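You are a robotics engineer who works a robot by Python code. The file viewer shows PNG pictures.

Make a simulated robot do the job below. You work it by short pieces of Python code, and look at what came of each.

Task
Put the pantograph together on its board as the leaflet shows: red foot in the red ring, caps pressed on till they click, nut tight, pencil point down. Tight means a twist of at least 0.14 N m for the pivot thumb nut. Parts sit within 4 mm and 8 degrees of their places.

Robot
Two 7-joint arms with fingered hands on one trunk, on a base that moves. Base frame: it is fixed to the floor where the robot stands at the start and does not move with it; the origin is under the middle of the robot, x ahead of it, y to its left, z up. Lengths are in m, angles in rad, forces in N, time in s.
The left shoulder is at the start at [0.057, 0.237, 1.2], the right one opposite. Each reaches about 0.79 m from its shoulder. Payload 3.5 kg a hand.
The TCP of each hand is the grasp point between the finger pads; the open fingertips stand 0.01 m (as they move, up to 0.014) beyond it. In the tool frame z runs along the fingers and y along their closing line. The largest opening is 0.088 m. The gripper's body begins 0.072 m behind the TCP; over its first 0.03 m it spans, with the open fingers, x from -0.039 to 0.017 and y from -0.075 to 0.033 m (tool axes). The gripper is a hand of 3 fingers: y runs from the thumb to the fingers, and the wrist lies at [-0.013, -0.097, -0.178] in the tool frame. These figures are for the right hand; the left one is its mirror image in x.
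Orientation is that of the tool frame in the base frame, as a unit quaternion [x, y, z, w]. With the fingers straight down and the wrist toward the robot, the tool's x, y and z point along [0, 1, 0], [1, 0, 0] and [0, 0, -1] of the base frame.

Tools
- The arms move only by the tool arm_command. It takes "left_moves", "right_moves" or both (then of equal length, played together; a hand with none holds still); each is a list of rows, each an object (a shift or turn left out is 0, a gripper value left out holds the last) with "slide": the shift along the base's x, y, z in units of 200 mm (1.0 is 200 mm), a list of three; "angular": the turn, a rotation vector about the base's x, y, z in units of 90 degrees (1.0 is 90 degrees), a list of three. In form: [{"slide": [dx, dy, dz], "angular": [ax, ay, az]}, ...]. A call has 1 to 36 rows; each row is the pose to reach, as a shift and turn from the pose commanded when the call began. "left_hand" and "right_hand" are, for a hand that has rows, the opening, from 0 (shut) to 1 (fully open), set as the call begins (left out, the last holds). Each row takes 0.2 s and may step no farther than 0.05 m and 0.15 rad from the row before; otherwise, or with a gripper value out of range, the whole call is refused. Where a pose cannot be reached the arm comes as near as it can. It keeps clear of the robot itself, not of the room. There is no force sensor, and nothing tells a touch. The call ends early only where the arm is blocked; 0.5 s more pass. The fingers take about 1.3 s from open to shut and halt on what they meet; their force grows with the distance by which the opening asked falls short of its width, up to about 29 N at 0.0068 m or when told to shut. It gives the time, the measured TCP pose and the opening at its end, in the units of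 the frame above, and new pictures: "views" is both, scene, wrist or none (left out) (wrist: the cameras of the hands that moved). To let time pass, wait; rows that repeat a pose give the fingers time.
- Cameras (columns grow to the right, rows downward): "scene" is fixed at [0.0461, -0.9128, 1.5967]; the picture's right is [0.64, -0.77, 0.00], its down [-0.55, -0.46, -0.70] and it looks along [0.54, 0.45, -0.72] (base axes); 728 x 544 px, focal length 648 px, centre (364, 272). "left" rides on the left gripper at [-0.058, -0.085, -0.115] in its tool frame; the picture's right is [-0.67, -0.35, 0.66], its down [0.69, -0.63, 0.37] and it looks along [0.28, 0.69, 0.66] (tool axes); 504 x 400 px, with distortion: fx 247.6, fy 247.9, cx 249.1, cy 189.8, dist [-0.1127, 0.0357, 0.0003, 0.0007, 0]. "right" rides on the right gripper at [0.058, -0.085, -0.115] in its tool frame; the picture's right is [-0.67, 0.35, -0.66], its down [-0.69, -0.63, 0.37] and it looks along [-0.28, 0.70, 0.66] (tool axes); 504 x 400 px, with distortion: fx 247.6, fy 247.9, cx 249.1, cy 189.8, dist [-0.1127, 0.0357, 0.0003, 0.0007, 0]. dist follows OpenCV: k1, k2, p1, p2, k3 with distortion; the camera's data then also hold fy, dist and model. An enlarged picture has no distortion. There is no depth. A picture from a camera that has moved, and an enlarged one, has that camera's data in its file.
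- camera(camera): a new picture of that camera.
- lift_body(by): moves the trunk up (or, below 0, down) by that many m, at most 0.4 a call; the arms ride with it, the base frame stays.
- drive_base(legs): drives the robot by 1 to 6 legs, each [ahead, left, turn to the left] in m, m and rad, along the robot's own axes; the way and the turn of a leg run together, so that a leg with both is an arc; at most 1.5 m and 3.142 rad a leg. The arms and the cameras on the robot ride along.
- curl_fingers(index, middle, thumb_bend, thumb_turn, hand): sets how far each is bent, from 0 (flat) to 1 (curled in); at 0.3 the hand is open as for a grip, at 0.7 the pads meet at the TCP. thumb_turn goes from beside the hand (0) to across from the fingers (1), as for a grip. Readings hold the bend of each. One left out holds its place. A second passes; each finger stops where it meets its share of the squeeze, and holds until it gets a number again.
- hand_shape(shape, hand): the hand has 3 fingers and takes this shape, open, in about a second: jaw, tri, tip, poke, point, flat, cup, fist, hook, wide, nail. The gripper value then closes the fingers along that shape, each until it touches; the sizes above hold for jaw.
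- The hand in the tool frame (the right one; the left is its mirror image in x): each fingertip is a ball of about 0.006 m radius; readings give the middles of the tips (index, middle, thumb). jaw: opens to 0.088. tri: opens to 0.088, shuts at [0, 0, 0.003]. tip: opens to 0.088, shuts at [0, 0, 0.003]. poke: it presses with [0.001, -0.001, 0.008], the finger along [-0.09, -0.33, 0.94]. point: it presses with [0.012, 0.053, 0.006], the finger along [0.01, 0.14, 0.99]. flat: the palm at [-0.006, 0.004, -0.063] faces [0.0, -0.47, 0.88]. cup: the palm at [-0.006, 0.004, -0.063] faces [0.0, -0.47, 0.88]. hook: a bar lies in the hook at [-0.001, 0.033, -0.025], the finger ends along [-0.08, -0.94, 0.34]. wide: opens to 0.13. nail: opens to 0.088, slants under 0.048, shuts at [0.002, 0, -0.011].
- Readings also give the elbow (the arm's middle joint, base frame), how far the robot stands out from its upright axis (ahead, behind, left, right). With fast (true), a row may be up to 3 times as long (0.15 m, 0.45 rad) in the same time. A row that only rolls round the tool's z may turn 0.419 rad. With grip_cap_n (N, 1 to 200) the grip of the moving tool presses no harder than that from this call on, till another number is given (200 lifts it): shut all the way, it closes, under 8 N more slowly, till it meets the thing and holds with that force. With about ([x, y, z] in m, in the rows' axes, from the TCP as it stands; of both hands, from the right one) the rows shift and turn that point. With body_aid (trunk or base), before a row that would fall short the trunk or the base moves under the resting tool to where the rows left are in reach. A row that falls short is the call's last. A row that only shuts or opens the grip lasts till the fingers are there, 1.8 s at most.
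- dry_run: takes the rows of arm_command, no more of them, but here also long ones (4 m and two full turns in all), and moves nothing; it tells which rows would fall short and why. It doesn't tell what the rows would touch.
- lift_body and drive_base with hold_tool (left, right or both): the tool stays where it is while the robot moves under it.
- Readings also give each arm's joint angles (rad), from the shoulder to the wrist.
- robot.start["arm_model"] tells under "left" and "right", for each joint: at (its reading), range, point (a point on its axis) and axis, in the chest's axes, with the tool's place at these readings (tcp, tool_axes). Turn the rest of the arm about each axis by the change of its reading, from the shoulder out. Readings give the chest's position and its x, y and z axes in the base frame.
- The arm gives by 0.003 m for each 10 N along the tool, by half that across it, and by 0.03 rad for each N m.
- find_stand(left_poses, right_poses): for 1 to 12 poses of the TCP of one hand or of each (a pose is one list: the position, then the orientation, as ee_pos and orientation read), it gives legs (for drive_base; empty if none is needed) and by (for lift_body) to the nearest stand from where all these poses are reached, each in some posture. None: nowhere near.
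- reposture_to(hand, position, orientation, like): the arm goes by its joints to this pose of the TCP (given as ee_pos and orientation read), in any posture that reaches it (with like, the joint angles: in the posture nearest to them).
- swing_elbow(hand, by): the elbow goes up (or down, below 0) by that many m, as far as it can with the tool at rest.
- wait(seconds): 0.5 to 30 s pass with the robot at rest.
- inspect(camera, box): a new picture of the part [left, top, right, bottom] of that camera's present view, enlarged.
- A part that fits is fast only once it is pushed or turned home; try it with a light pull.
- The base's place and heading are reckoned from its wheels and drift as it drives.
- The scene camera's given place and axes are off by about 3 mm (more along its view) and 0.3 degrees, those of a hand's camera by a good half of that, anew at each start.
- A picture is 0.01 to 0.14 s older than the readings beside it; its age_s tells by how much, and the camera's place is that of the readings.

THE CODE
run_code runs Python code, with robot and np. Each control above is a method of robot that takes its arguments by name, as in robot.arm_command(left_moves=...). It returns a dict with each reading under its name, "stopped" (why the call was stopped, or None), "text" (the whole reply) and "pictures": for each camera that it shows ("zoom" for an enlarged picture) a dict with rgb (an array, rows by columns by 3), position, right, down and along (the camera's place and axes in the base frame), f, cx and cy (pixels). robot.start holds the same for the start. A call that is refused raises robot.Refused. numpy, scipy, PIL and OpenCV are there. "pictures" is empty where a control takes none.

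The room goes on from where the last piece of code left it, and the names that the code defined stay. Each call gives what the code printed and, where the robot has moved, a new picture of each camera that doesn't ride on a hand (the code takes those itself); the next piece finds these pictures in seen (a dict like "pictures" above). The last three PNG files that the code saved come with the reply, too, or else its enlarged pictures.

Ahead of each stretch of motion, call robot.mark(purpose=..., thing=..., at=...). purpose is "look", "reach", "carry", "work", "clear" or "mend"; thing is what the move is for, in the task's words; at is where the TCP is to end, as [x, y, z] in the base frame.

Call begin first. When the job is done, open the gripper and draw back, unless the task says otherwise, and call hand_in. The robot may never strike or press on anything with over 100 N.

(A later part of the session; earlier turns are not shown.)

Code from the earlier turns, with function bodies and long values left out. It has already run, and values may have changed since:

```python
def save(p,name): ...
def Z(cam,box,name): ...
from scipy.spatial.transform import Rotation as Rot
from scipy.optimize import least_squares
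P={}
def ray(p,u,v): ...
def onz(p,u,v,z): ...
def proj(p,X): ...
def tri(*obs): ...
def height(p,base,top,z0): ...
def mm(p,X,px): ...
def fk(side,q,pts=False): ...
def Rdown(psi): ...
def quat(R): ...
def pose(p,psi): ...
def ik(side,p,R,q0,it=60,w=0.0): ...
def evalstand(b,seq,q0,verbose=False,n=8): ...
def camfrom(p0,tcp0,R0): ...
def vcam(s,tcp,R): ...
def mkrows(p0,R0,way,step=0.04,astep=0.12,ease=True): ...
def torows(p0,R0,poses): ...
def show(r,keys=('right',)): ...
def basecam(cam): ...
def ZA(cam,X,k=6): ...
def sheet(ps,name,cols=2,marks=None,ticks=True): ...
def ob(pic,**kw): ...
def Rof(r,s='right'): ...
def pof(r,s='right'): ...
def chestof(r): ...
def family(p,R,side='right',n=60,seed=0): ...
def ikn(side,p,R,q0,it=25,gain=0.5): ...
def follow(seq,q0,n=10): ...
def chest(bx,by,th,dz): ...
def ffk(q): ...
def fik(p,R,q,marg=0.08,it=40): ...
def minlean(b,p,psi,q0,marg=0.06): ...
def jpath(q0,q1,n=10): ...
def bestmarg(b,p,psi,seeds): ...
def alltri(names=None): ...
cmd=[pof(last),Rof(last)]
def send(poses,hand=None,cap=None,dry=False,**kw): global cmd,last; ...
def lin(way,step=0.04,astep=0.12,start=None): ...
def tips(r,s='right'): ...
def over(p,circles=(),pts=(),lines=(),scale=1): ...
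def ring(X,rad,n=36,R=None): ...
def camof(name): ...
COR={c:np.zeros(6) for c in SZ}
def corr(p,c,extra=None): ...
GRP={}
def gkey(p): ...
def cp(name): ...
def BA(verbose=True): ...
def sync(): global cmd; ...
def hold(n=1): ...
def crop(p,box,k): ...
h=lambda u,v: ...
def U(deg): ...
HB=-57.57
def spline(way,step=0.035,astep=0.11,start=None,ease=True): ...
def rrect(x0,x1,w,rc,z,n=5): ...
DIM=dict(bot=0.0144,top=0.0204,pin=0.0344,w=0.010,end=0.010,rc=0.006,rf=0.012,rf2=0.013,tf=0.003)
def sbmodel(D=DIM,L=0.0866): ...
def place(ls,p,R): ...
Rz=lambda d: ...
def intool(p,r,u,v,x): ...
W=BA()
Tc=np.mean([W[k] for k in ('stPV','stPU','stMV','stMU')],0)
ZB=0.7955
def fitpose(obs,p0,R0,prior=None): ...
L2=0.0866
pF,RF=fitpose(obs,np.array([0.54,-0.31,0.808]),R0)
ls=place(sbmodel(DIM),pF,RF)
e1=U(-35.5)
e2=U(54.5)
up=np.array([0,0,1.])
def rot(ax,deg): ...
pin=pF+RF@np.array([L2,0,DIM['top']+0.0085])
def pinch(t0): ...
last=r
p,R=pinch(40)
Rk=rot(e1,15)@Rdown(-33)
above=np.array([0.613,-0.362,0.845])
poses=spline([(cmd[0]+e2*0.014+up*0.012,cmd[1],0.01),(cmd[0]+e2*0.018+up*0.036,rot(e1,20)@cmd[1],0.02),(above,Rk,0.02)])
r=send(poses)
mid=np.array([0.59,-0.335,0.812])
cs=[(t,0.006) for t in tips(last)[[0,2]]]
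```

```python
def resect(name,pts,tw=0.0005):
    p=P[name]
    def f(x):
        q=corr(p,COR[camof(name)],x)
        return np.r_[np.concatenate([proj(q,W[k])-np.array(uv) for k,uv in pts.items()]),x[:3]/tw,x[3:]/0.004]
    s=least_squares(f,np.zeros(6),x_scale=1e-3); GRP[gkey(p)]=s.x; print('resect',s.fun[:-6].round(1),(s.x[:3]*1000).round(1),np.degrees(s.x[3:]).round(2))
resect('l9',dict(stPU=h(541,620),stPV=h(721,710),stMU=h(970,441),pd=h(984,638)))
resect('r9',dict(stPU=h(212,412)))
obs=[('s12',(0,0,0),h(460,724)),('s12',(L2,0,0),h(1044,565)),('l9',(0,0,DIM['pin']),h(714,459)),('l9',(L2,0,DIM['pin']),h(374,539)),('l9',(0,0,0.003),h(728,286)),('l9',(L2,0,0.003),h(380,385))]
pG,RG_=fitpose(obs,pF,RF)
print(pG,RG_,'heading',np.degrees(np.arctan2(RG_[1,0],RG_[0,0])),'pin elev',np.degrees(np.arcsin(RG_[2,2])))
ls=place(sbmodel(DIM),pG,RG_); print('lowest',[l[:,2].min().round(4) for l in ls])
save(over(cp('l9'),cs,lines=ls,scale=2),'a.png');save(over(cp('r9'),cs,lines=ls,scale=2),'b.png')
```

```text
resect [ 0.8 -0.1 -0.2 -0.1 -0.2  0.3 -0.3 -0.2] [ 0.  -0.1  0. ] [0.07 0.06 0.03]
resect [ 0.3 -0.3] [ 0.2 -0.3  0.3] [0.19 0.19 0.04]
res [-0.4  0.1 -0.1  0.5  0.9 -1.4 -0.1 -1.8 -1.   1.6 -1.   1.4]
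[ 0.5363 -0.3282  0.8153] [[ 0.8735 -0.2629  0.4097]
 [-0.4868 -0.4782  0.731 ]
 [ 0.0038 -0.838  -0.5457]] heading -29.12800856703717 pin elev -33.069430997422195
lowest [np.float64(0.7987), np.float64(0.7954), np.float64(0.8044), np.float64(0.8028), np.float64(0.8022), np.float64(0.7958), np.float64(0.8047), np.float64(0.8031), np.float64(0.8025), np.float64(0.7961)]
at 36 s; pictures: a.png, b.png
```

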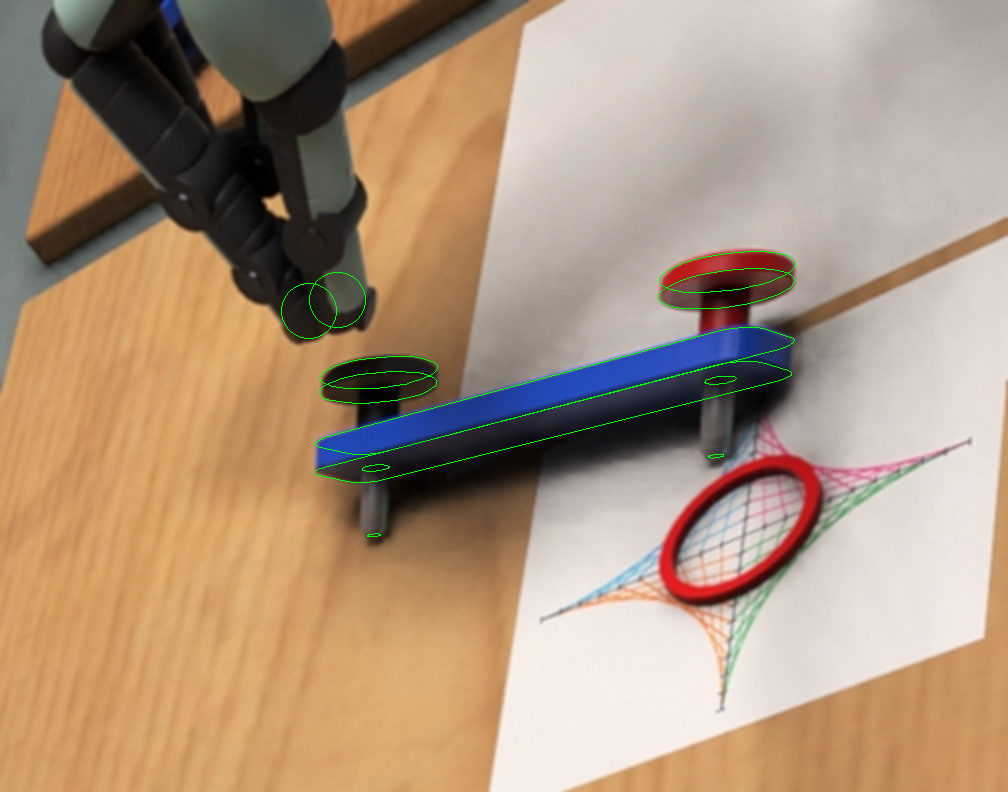

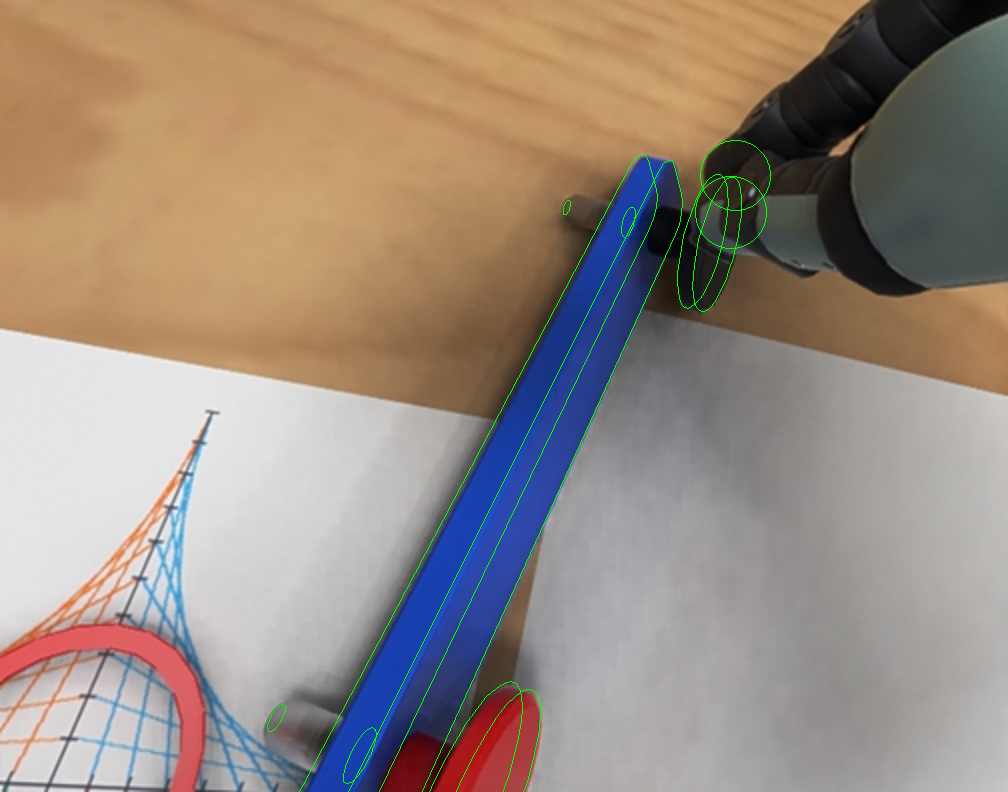

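```python
e1=U(-29.1);e2=U(60.9)
Rk=rot(e1,18)@Rdown(-31); ball=np.array([0.0006,-0.0025,0.003])
c0=pG+RG_@np.array([L2,0.011,DIM['top']]); c0[2]=ZB; print(c0)
def bp(c,d,hh,R=None):
    R=Rk if R is None else R
    return (c+e2*d/1000+up*hh/1000-R@ball,R)
sync()
poses=[bp(c0,*a) for a in [(-1,44),(-1,39),(-1.5,36.5),(-2.5,35),(-5,34.6),(-8,34.3),(-11,34.5),(-13.5,36)]]
print(cmd[0],poses[0][0])
r=send(poses)
P['l10']=ZA('left',mid,6); P['r10']=ZA('right',mid,2)
cs=[(t,0.006) for t in tips(last)[[0,2]]]
save(over(cp('l10'),cs,scale=2),'a.png');save(over(cp('r10'),cs,scale=2),'b.png')
```

```text
[ 0.6171 -0.3613  0.7955]
[ 0.6122 -0.3632  0.8454] [ 0.618  -0.3648  0.8421]
t 39.8 stopped None
right [ 0.6121 -0.3745  0.8342] psi -30.75 zaxis [ 0.1531  0.2664 -0.9516] w 0.0 q [ 1.09  0.98 -1.38  2.07  0.89 -1.61  2.66] elbow [0.413, -0.6477, 1.0833]
  err mm [0.2 1.2 0.1] deg [-0.24 -0.21  0.15]
at 40 s; pictures: scene, a.png, b.png
```

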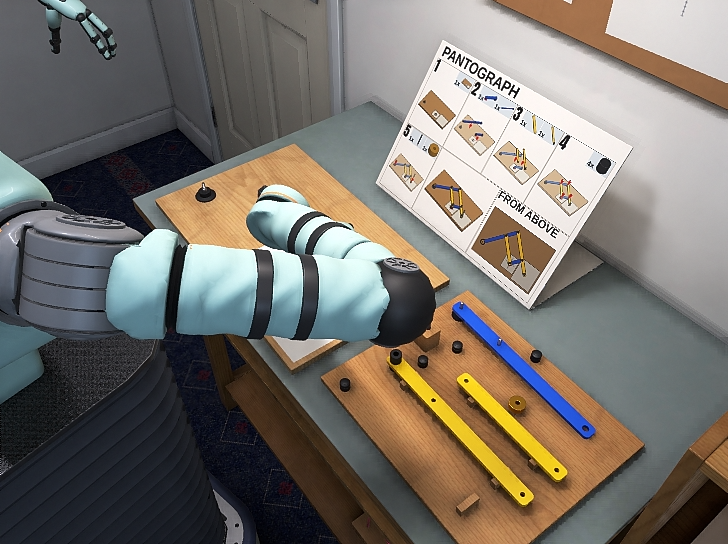

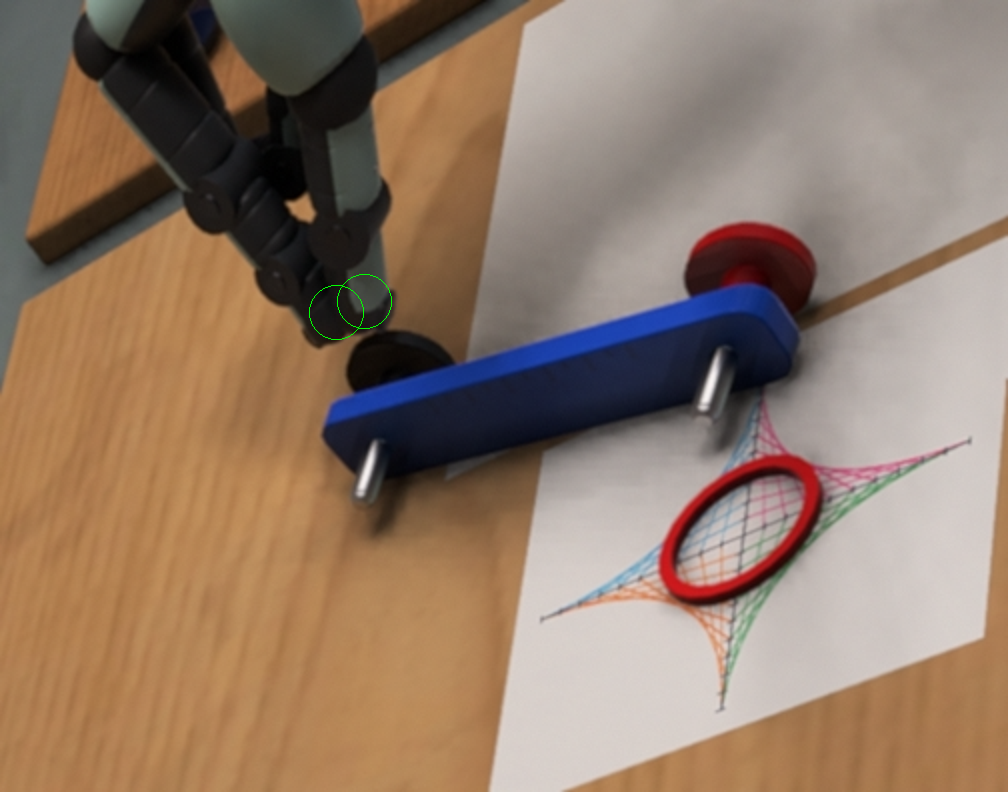

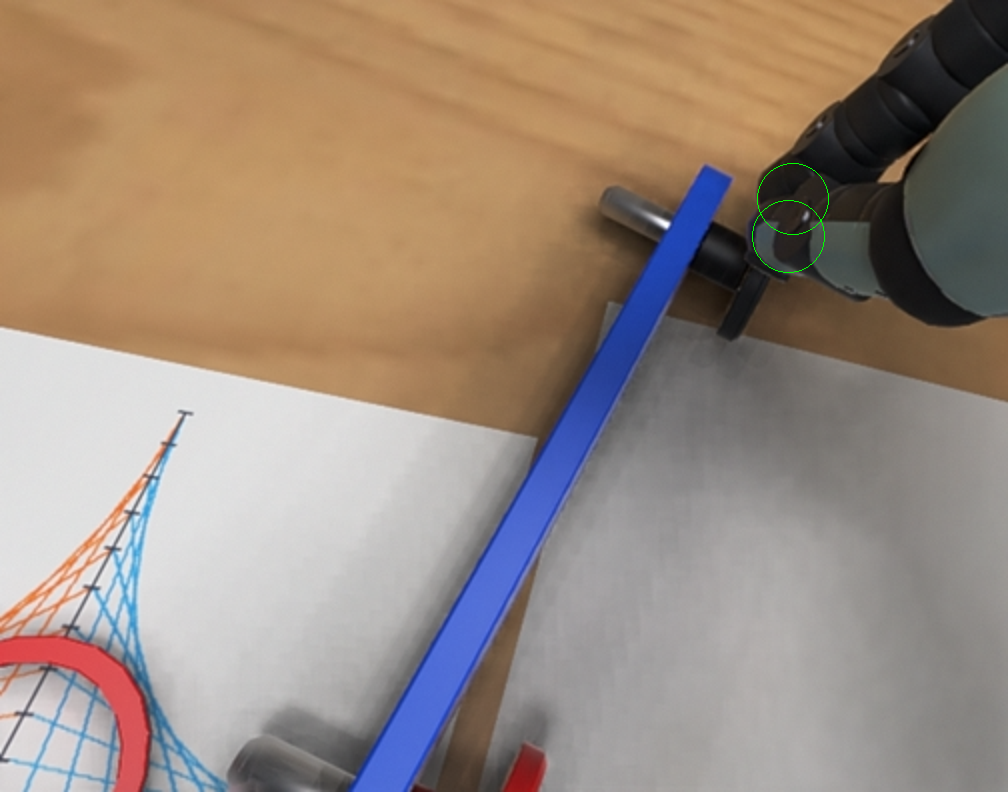

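```python
resect('l10',dict(stPU=h(541,620),stPV=h(721,710),stMU=h(970,441),pd=h(984,638)))
resect('r10',dict(stPU=h(185,413),pb=h(537,438)))
obs=[('l10',(0,0,DIM['pin']),h(703,416)),('l10',(L2,0,DIM['pin']),h(361,501)),('l10',(0,0,DIM['top']),h(725,355)),('l10',(L2,0,DIM['top']),h(378,447)),('r10',(L2,0,DIM['pin']),h(603,199)),('r10',(0,0,DIM['pin']),h(237,760))]
def prior(p,R): return np.array([((p+R@np.array([x,0.013,0.003]))[2]-ZB)/0.0003 for x in (0,L2)]+[((p+R@np.array([0.04,0.011,0.0195]))[2]-ZB)/0.0003])
pH,RH=fitpose(obs,pF,RF,prior)
print(pH,'heading',np.degrees(np.arctan2(RH[1,0],RH[0,0])),'pin elev',np.degrees(np.arcsin(RH[2,2])))
ls=place(sbmodel(DIM),pH,RH)
save(over(cp('l10'),cs,lines=ls,scale=2),'a.png');save(over(cp('r10'),cs,lines=ls,scale=2),'b.png')
hdg=np.degrees(np.arctan2(RH[1,0],RH[0,0]));e1=U(hdg);e2=U(hdg+90)
c1=pH+RH@np.array([L2,0.013,0.0]); c1[2]=ZB
b=tips(last)[[0,2]].mean(0)-c1; print('ball now',b@e1,b@e2,b[2],'rim',(pH+RH@np.array([L2,-0.013,0.0015])-c1)@e2)
```

```text
resect [ 0.8 -0.1 -0.2 -0.1 -0.2  0.3 -0.3 -0.2] [ 0.  -0.1  0. ] [0.08 0.06 0.03]
resect [-0.1  0.1  0.7  0.1] [0.4 0.1 0. ] [-0.05  0.22 -0.14]
res [ 0.3  1.  -0.1  1.  -0.1 -0.2  1.  -0.3  0.8 -1.2  0.2  0.6  0.  -0.4  0.8]
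[ 0.5326 -0.3345  0.8087] heading -29.18838968420885 pin elev -5.871888999408067
ball now -8.68600938788372e-05 0.006733370002044164 0.03604184071136218 rim 0.004152048572271913
at 40 s; pictures: a.png, b.png
```

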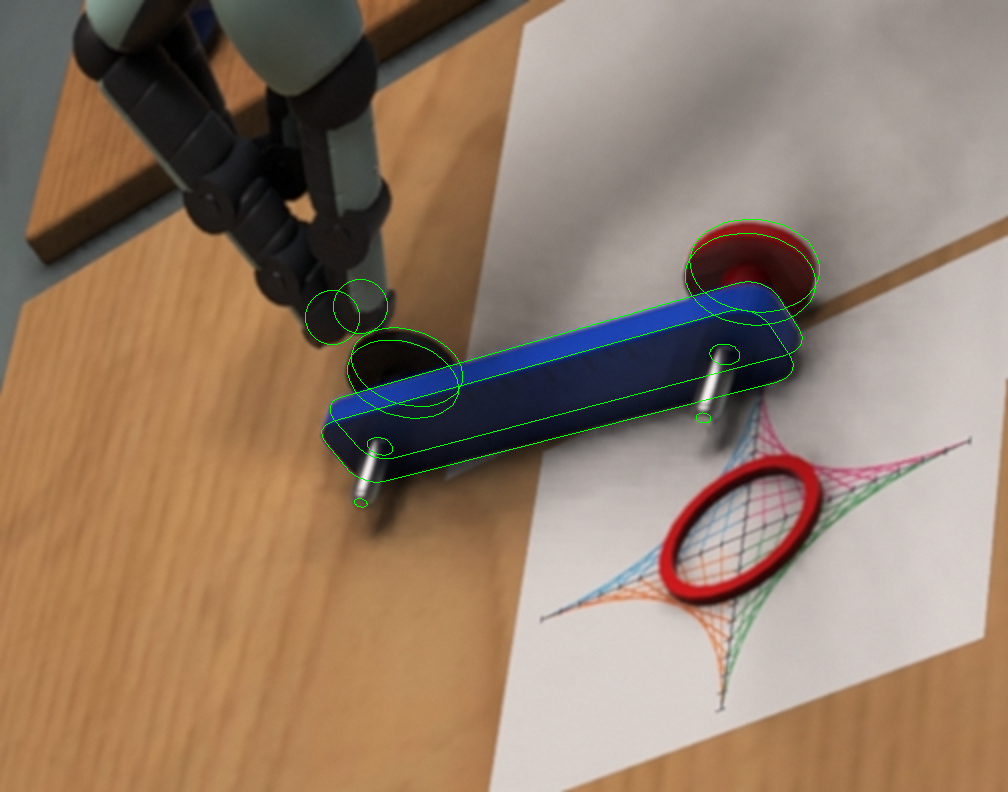

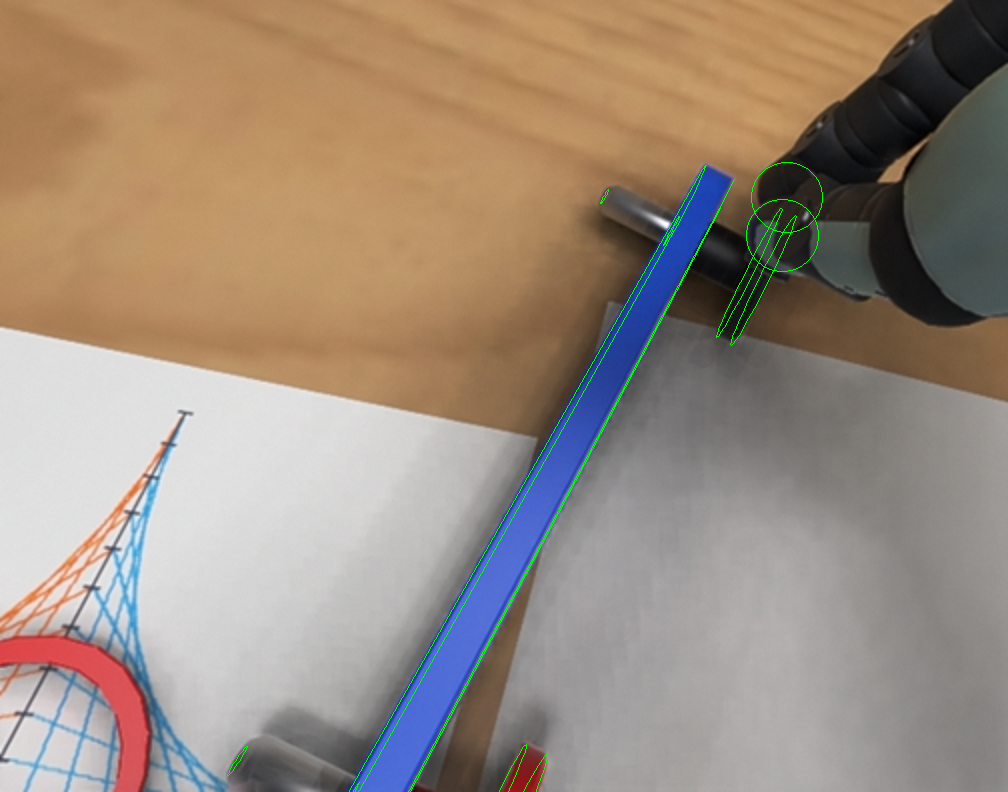

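```python
sync(); Rk=cmd[1].copy(); ball=np.array(last['right_fingertips'])[[0,2]].mean(0)
path=[(6.5,33),(6.3,30.6),(3.7,30.5),(1.3,30.7),(-0.9,30.7),(-3.2,30.5),(-5.4,30.1),(-7.6,29.5),(-9.7,28.7),(-11.7,27.7),(-13.7,26.5),(-15.6,25.2),(-17.3,23.7),(-19,22.1),(-20.6,20.6),(-23,19.3),(-26.5,19),(-30.5,20),(-35,23),(-38,30)]
r=send([bp(c1,*a) for a in path])
mid=np.array([0.565,-0.365,0.812])
P['l11']=ZA('left',mid,6); P['r11']=ZA('right',mid,2)
cs=[(t,0.006) for t in tips(last)[[0,2]]]
save(over(cp('l11'),cs,scale=2),'a.png');save(over(cp('r11'),cs,scale=2),'b.png')
```

```text
t 46.9 stopped None
right [ 0.5897 -0.4152  0.8278] psi -30.75 zaxis [ 0.1531  0.2664 -0.9516] w 0.0 q [ 1.03  1.12 -1.4   2.16  0.8  -1.52  2.66] elbow [0.3823, -0.6781, 1.0959]
  err mm [-0.7 -1.6 -0.4] deg [0. 0. 0.]
at 48 s; pictures: scene, a.png, b.png
```

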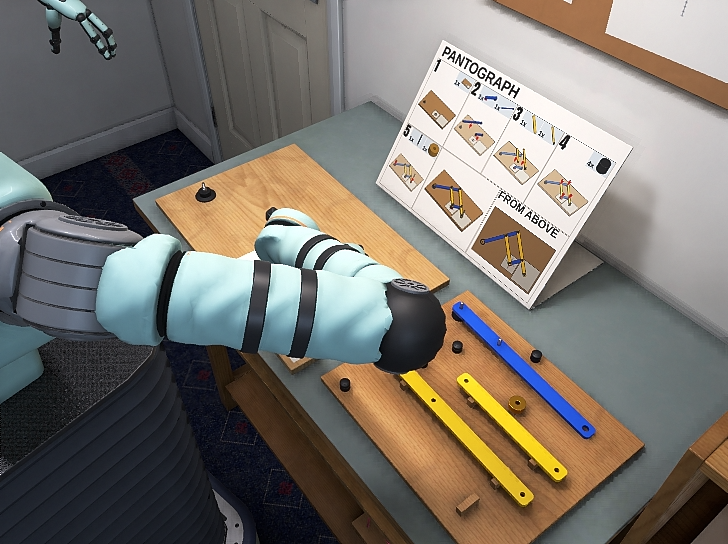

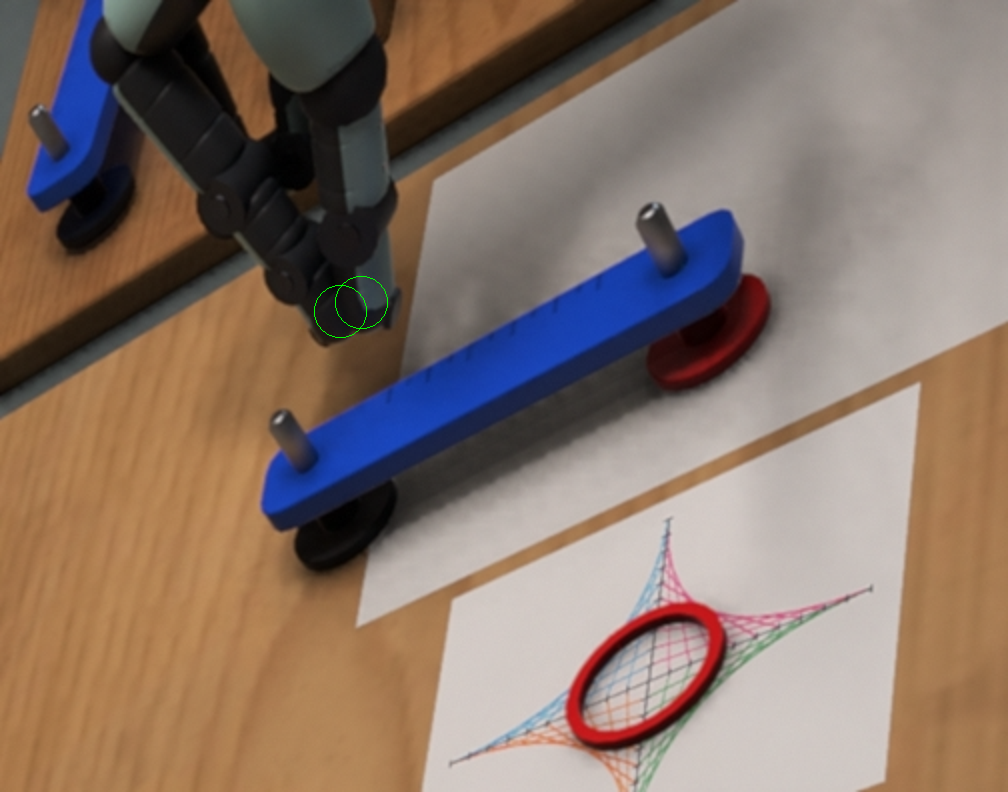

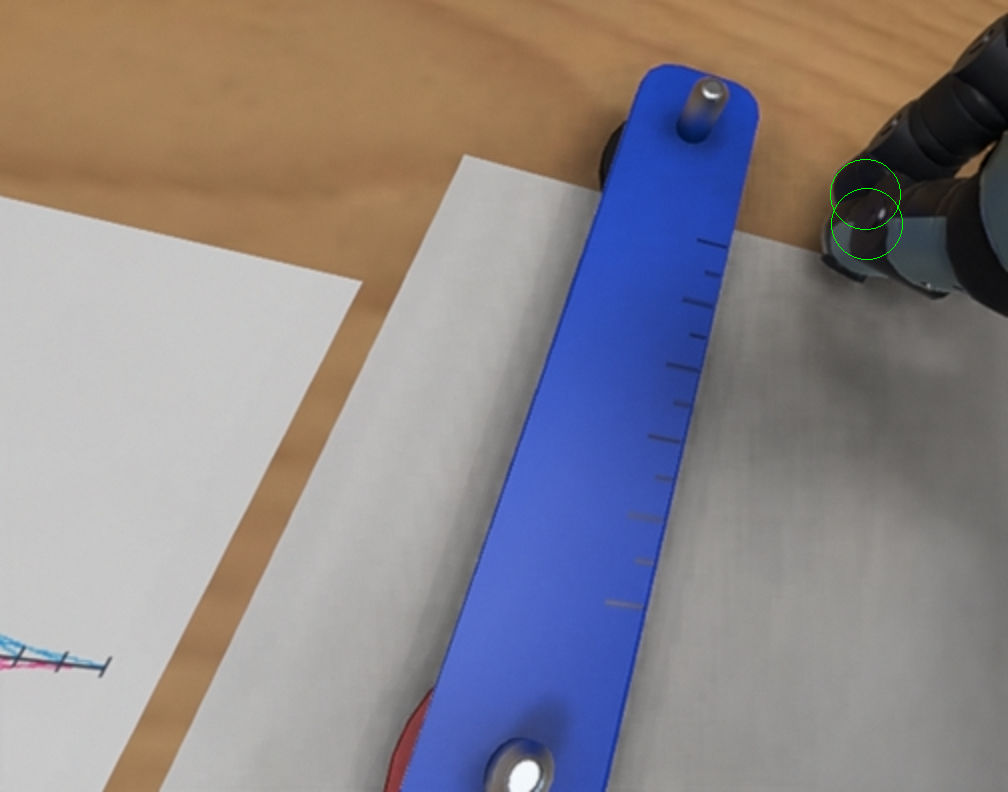

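```python
resect('l11',dict(stPU=h(450,764),stMV=h(669,519),stMU=h(871,588),pd=h(885,781),pb=h(453,599),pc=h(920,382)))
resect('r11',dict(stMV=h(106,667),pb=h(362,282)))
a,ea=tri((cp('l11'),*h(651,208)),(cp('r11'),*h(524,776))); b,eb=tri((cp('l11'),*h(280,415)),(cp('r11'),*h(712,89)))
print(a,ea,b,eb,np.linalg.norm(a-b)); hd=np.degrees(np.arctan2(*(b-a)[[1,0]])); print(hd)
g=(a+b)/2; g[2]=ZB+0.0165+0.001; psi=hd+90; print(g,psi)
sync()
robot.mark(purpose='mend',thing='short blue bar',at=g.tolist())
r=send(spline([(cmd[0]+[-0.002,0,0.022],rot(e1,-4)@Rz(12)@cmd[1],0.015),(g+[0,0,0.042],Rdown(psi))]))
r=robot.hand_shape(shape='jaw',hand='right'); last=r
```

```text
resect [ 0.9 -0.3 -0.1  0.3 -0.   0.4 -0.3 -0.   0.1 -0.1 -0.3 -0.3] [ 0.  -0.   0.1] [ 0.05  0.07 -0.  ]
resect [-0.3 -0.5  0.5  0.6] [ 0.1 -0.1  0.2] [0.02 0.19 0.06]
[ 0.5214 -0.3666  0.8294] [0.0004, 0.0004] [ 0.6058 -0.3862  0.8298] [0.0004, 0.0004] 0.08664582685332199
-13.06213430208634
[ 0.5636 -0.3764  0.813 ] 76.93786569791367
t 51.9 stopped None
right [ 0.5628 -0.376   0.856 ] psi 76.79 zaxis [-0.0086 -0.005  -0.9999] w 0.0 q [ 2.02  0.91 -2.56  1.92  0.75  0.29  0.65] elbow [0.4525, -0.5772, 1.29]
  err mm [-0.8  0.4  1. ] deg [-0.29  0.49 -0.15]
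at 53 s; pictures: scene
```

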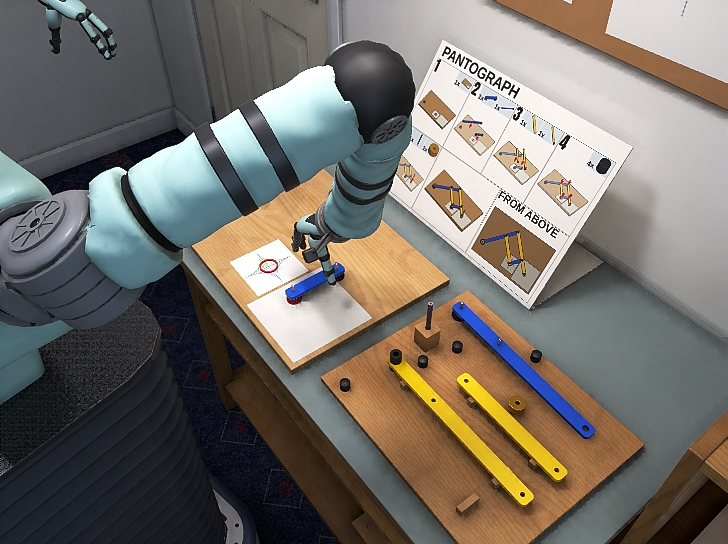

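```python
sync(); g[2]=0.8135
tg=np.r_[Tc[:2],0.8135]+U(HB)*L2/2
send(lin([(g,Rdown(psi)),(g+[0,0,0.015],Rdown(psi)),(tg+[0,0,0.015],Rdown(HB+90)),(tg,Rdown(HB+90))],step=0.02),dry=True)
r=send(lin([(g+[0,0,0.012],Rdown(psi),0.008),(g,Rdown(psi),0.006)]),hand=0.42,cap=6)
print(r['right_fingertips'])
pS=a.copy();pS[2]=0.8296-DIM['pin']; ls=place(sbmodel(DIM),pS,Rz(hd))
cs=[(t,0.006) for t in tips(last)]
P['l12']=ZA('left',g,6); P['r12']=ZA('right',g+U(hd)*-0.02,3);P['s14']=ZA('scene',g,6)
save(over(cp('l12'),cs,lines=ls,scale=2),'a.png');save(over(cp('r12'),cs,lines=ls,scale=2),'b.png');save(over(cp('s14'),cs,lines=ls,scale=2),'c.png')
```

```text
12 every row is in reach
right fingertips at the last pose, as now bent (base frame): [[0.61, -0.284, 0.811], [0.617, -0.296, 0.81], [0.529, -0.341, 0.812]]
t 54.8 stopped None
right [ 0.5632 -0.3767  0.8137] psi 76.67 zaxis [ 0.0082  0.0011 -1.    ] w 0.0366 q [ 1.84  0.92 -2.44  1.85  0.76  0.21  0.58] elbow [0.4576, -0.5891, 1.2443]
  err mm [-0.4 -0.3  0.2] deg [ 0.06 -0.47 -0.26]
[[0.005, 0.0226, 0.0031], [-0.009, 0.0241, 0.003], [0.0005, -0.0248, 0.0019]]
at 55 s; pictures: scene, a.png, b.png, c.png
```

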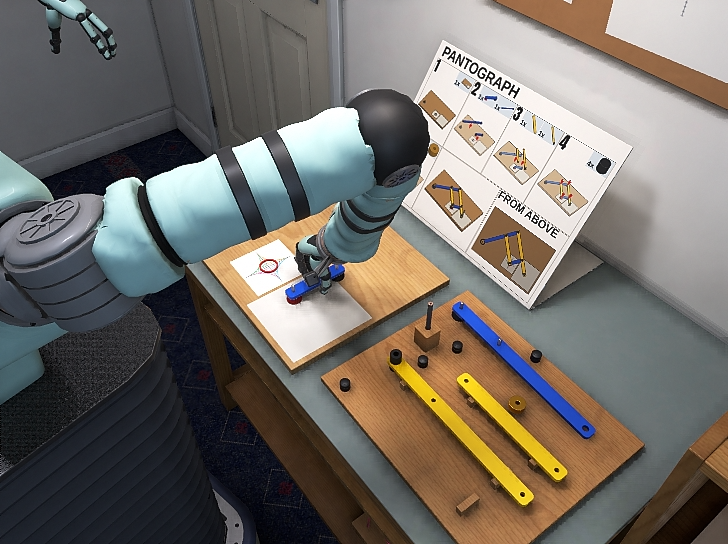

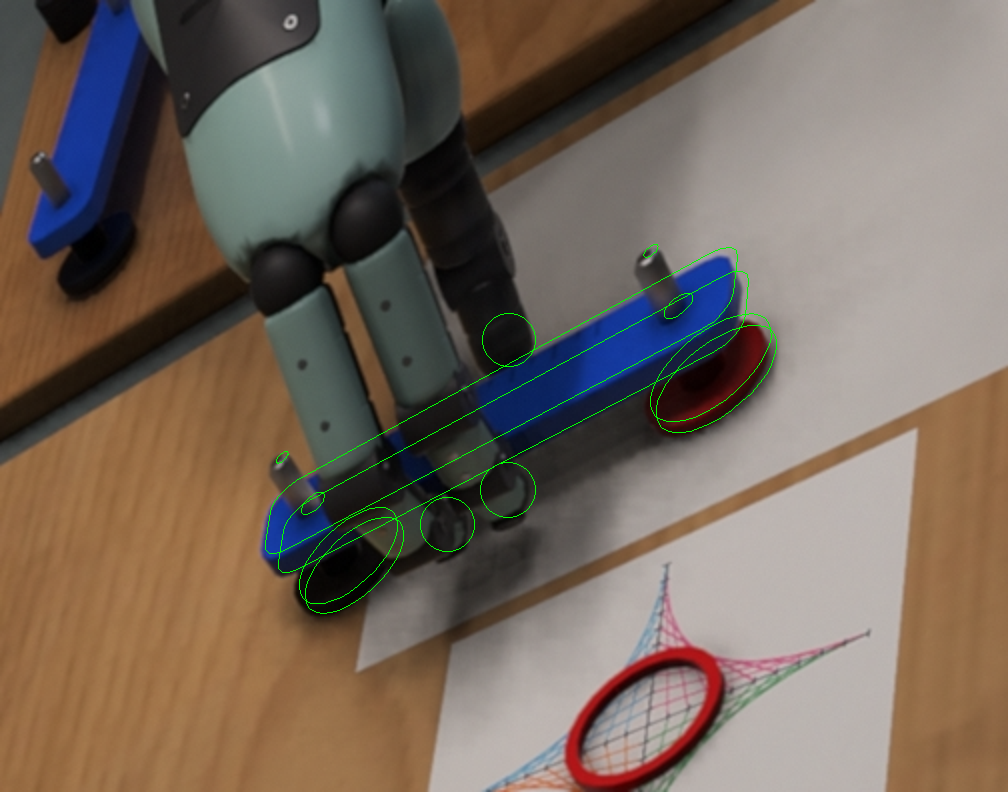

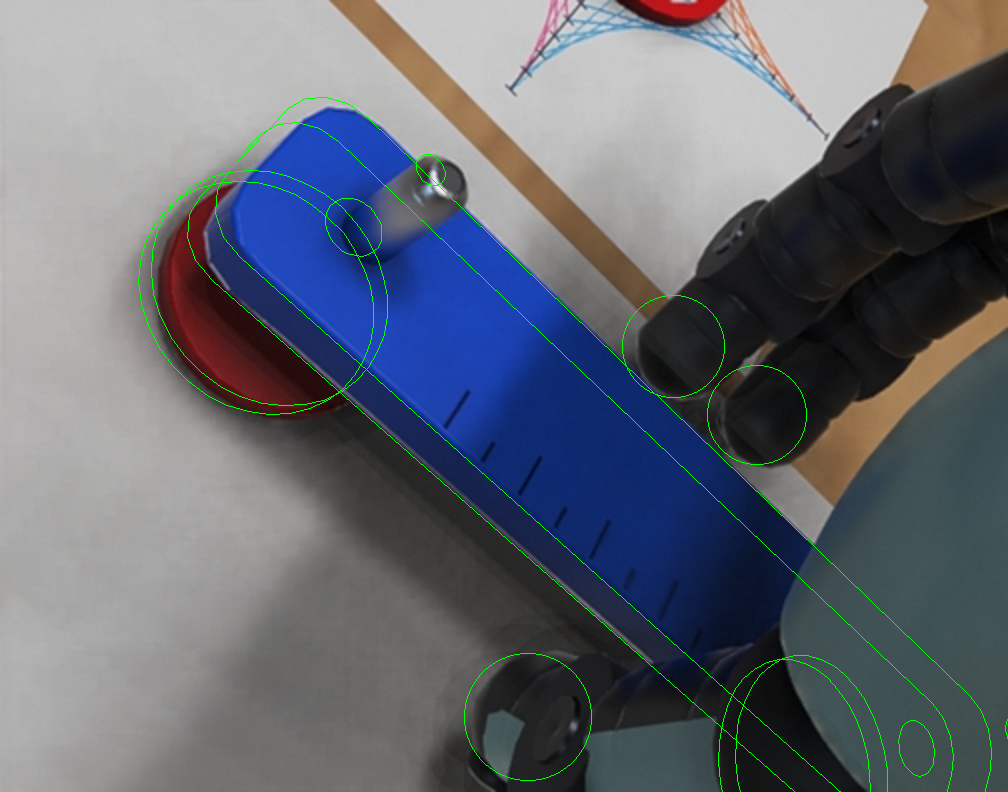

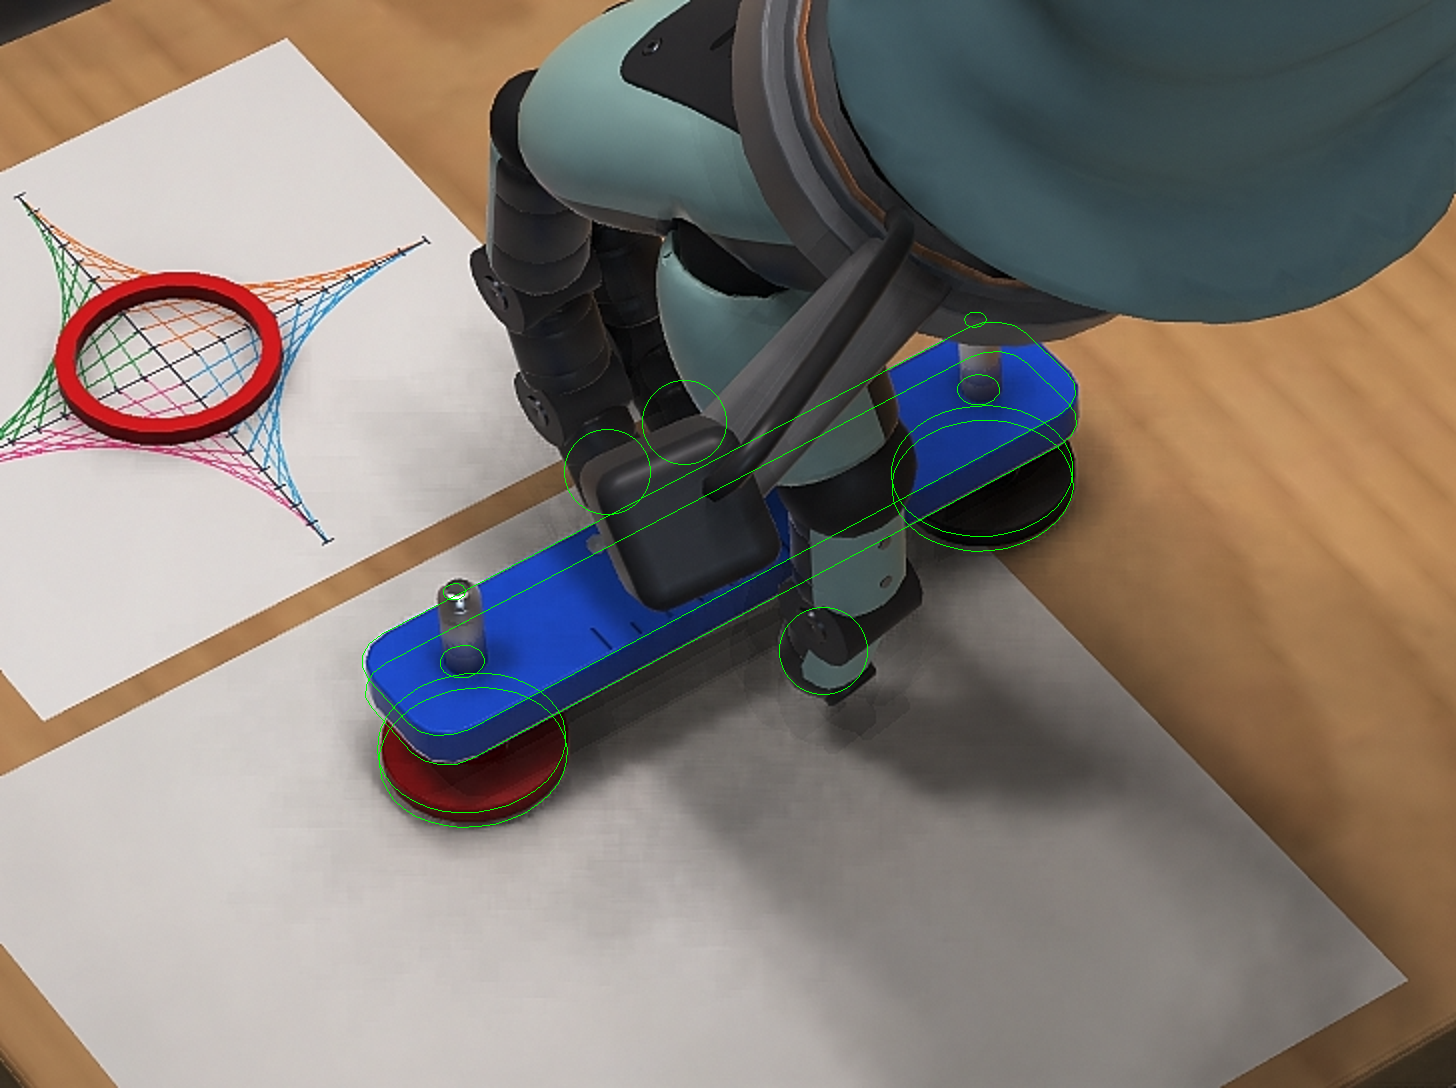

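```python
def resect(name,pts,tw=0.0015,rw=0.004,quiet=False):
    """pts: {picname:{key or xyz: uv}} or {key:uv}"""
    if not isinstance(list(pts.values())[0],dict): pts={name:pts}
    def f(x):
        res=[]
        for nm,pp in pts.items():
            q=corr(P[nm],COR[camof(nm)],x); res+=[proj(q,W[k] if isinstance(k,str) else np.array(k))-np.array(uv) for k,uv in pp.items()]
        return np.r_[np.concatenate(res),x[:3]/tw,x[3:]/rw]
    s=least_squares(f,np.zeros(6),x_scale=1e-3); GRP[gkey(P[name])]=s.x
    if not quiet: print('resect',s.fun[:-6].round(1),(s.x[:3]*1000).round(1),np.degrees(s.x[3:]).round(2))
def truepose(name,r):
    a=corr(P[name],COR[camof(name)]); b=cp(name)
    Ma=np.array([a['right'],a['down'],a['along']]).T;Mb=np.array([b['right'],b['down'],b['along']]).T; D=Mb@Ma.T
    return b['position']+D@(pof(r)-a['position']),D@Rof(r)
W['sbT2']=onz(cp('s14'),*h(457,590),0.8296)
resect('r12',{'stMV':h(511,90),'stPU':h(826,136),'sbT2':h(446,179)})
pt,Rt=truepose('r12',last); print(W['sbT2'],pt,(pt-pof(last))*1000,np.degrees(Rot.from_matrix(Rt@Rof(last).T).as_rotvec()))
cs=[(pt+Rt@np.array(t),0.006) for t in last['right_fingertips']]
pS[:2]=W['sbT2'][:2]; ls=place(sbmodel(DIM),pS,Rz(hd))
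save(over(cp('r12'),cs,lines=ls,scale=2),'a.png');save(over(cp('s14'),cs,scale=2),'b.png')
```

```text
resect [ 0.1 -0.   0.1  0.1 -0.2 -0.1] [-0.9 -0.5 -0.3] [ 0.   -0.02  0.02]
[ 0.5219 -0.3667  0.8296] [ 0.5621 -0.3767  0.8135] [-1.0737  0.0022 -0.2009] [ 0.0037  0.0261 -0.0085]
at 55 s; pictures: a.png, b.png
```

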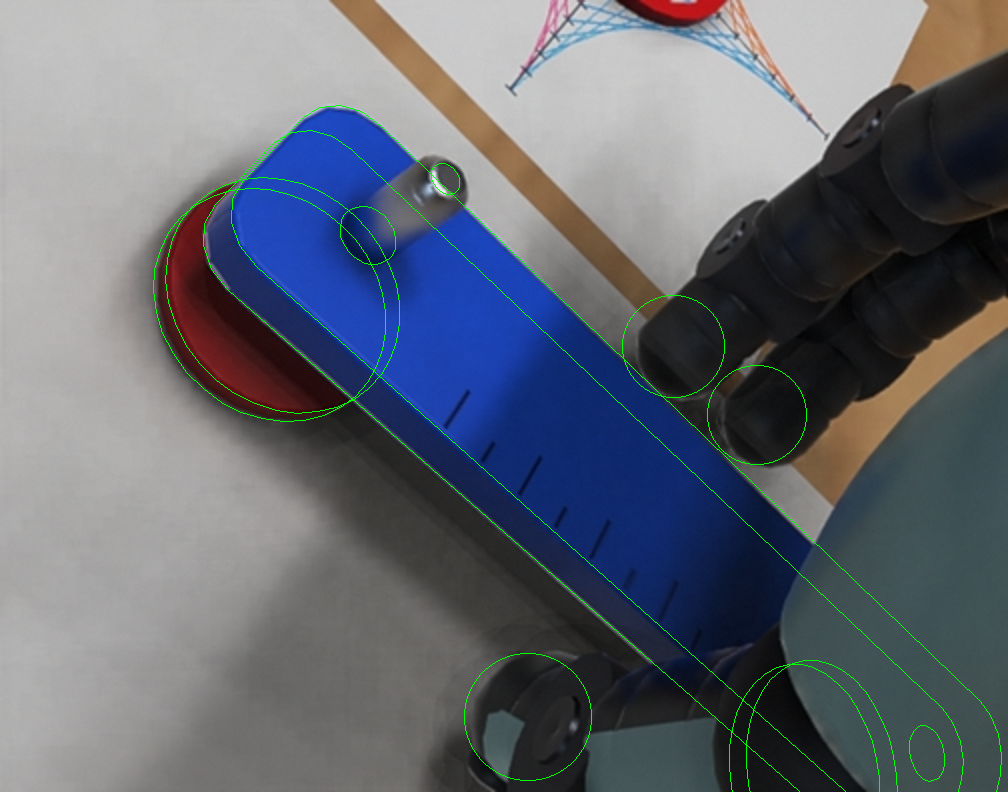

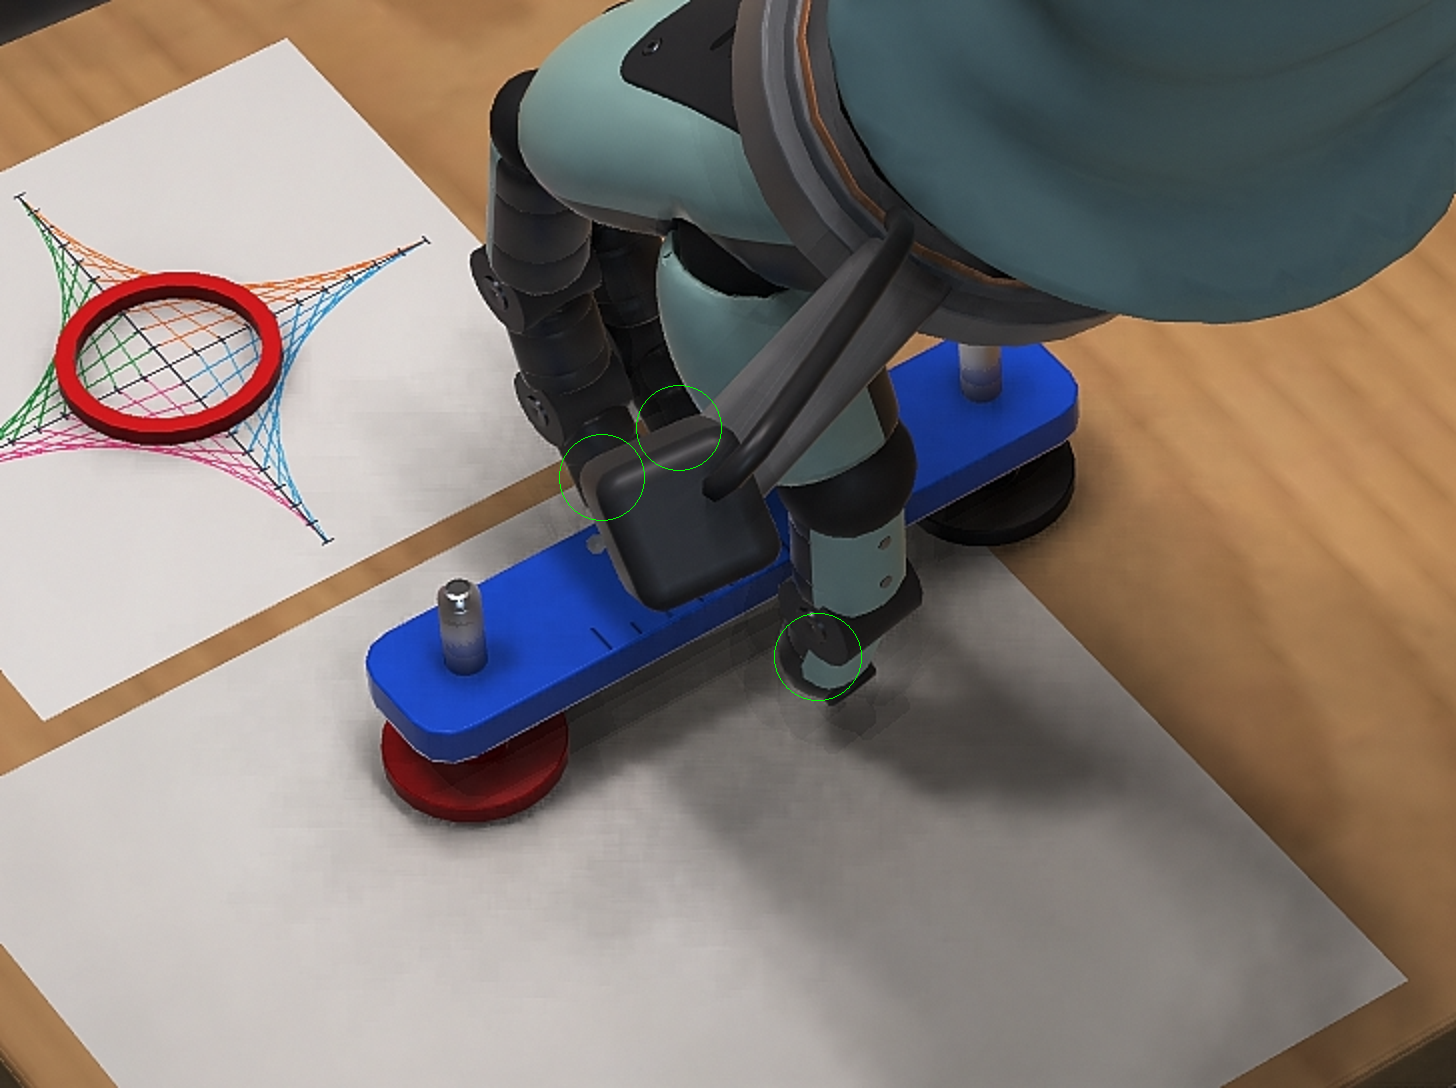

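```python
r=send(hold(1),hand=0.0,cap=6)
print(r['right_fingertips'],r['right_bend'])
P['r13']=ZA('right',g+U(hd)*-0.02,3)
robot.mark(purpose='carry',thing='short blue bar with the red foot',at=tg.tolist())
r=send(lin([(cmd[0]+[0,0,0.012],cmd[1])],step=0.006))
print(r['right_fingertips'],r['right_bend'])
P['r14']=ZA('right',g+U(hd)*-0.02+[0,0,0.012],3);P['s15']=ZA('scene',g+[0,0,0.01],6)
save(over(cp('r13'),scale=2),'a.png');save(over(cp('r14'),scale=2),'b.png');save(over(cp('s15'),scale=1),'c.png')
```

```text
t 56.1 stopped None
right [ 0.5632 -0.3766  0.8139] psi 76.67 zaxis [ 0.0082  0.0011 -1.    ] w 0.0177 q [ 1.84  0.92 -2.44  1.86  0.76  0.21  0.58] elbow [0.4576, -0.5891, 1.2443]
  err mm [-0.4 -0.2  0.4] deg [ 0.06 -0.47 -0.26]
[[0.0051, 0.0131, 0.0029], [-0.0094, 0.0134, 0.0028], [0.0, -0.0179, 0.0034]] [0.63, 0.63, 0.6, 1.0]
t 56.9 stopped None
right [ 0.5631 -0.376   0.8242] psi 76.68 zaxis [ 0.0084  0.003  -1.    ] w 0.0172 q [ 1.88  0.93 -2.46  1.88  0.76  0.22  0.6 ] elbow [0.4541, -0.5868, 1.2534]
  err mm [-0.5  0.4 -1.3] deg [ 0.18 -0.48 -0.26]
[[0.0051, 0.0131, 0.0029], [-0.0094, 0.0134, 0.0028], [0.0003, -0.0171, 0.003]] [0.63, 0.63, 0.61, 1.0]
at 57 s; pictures: scene, a.png, b.png, c.png
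```

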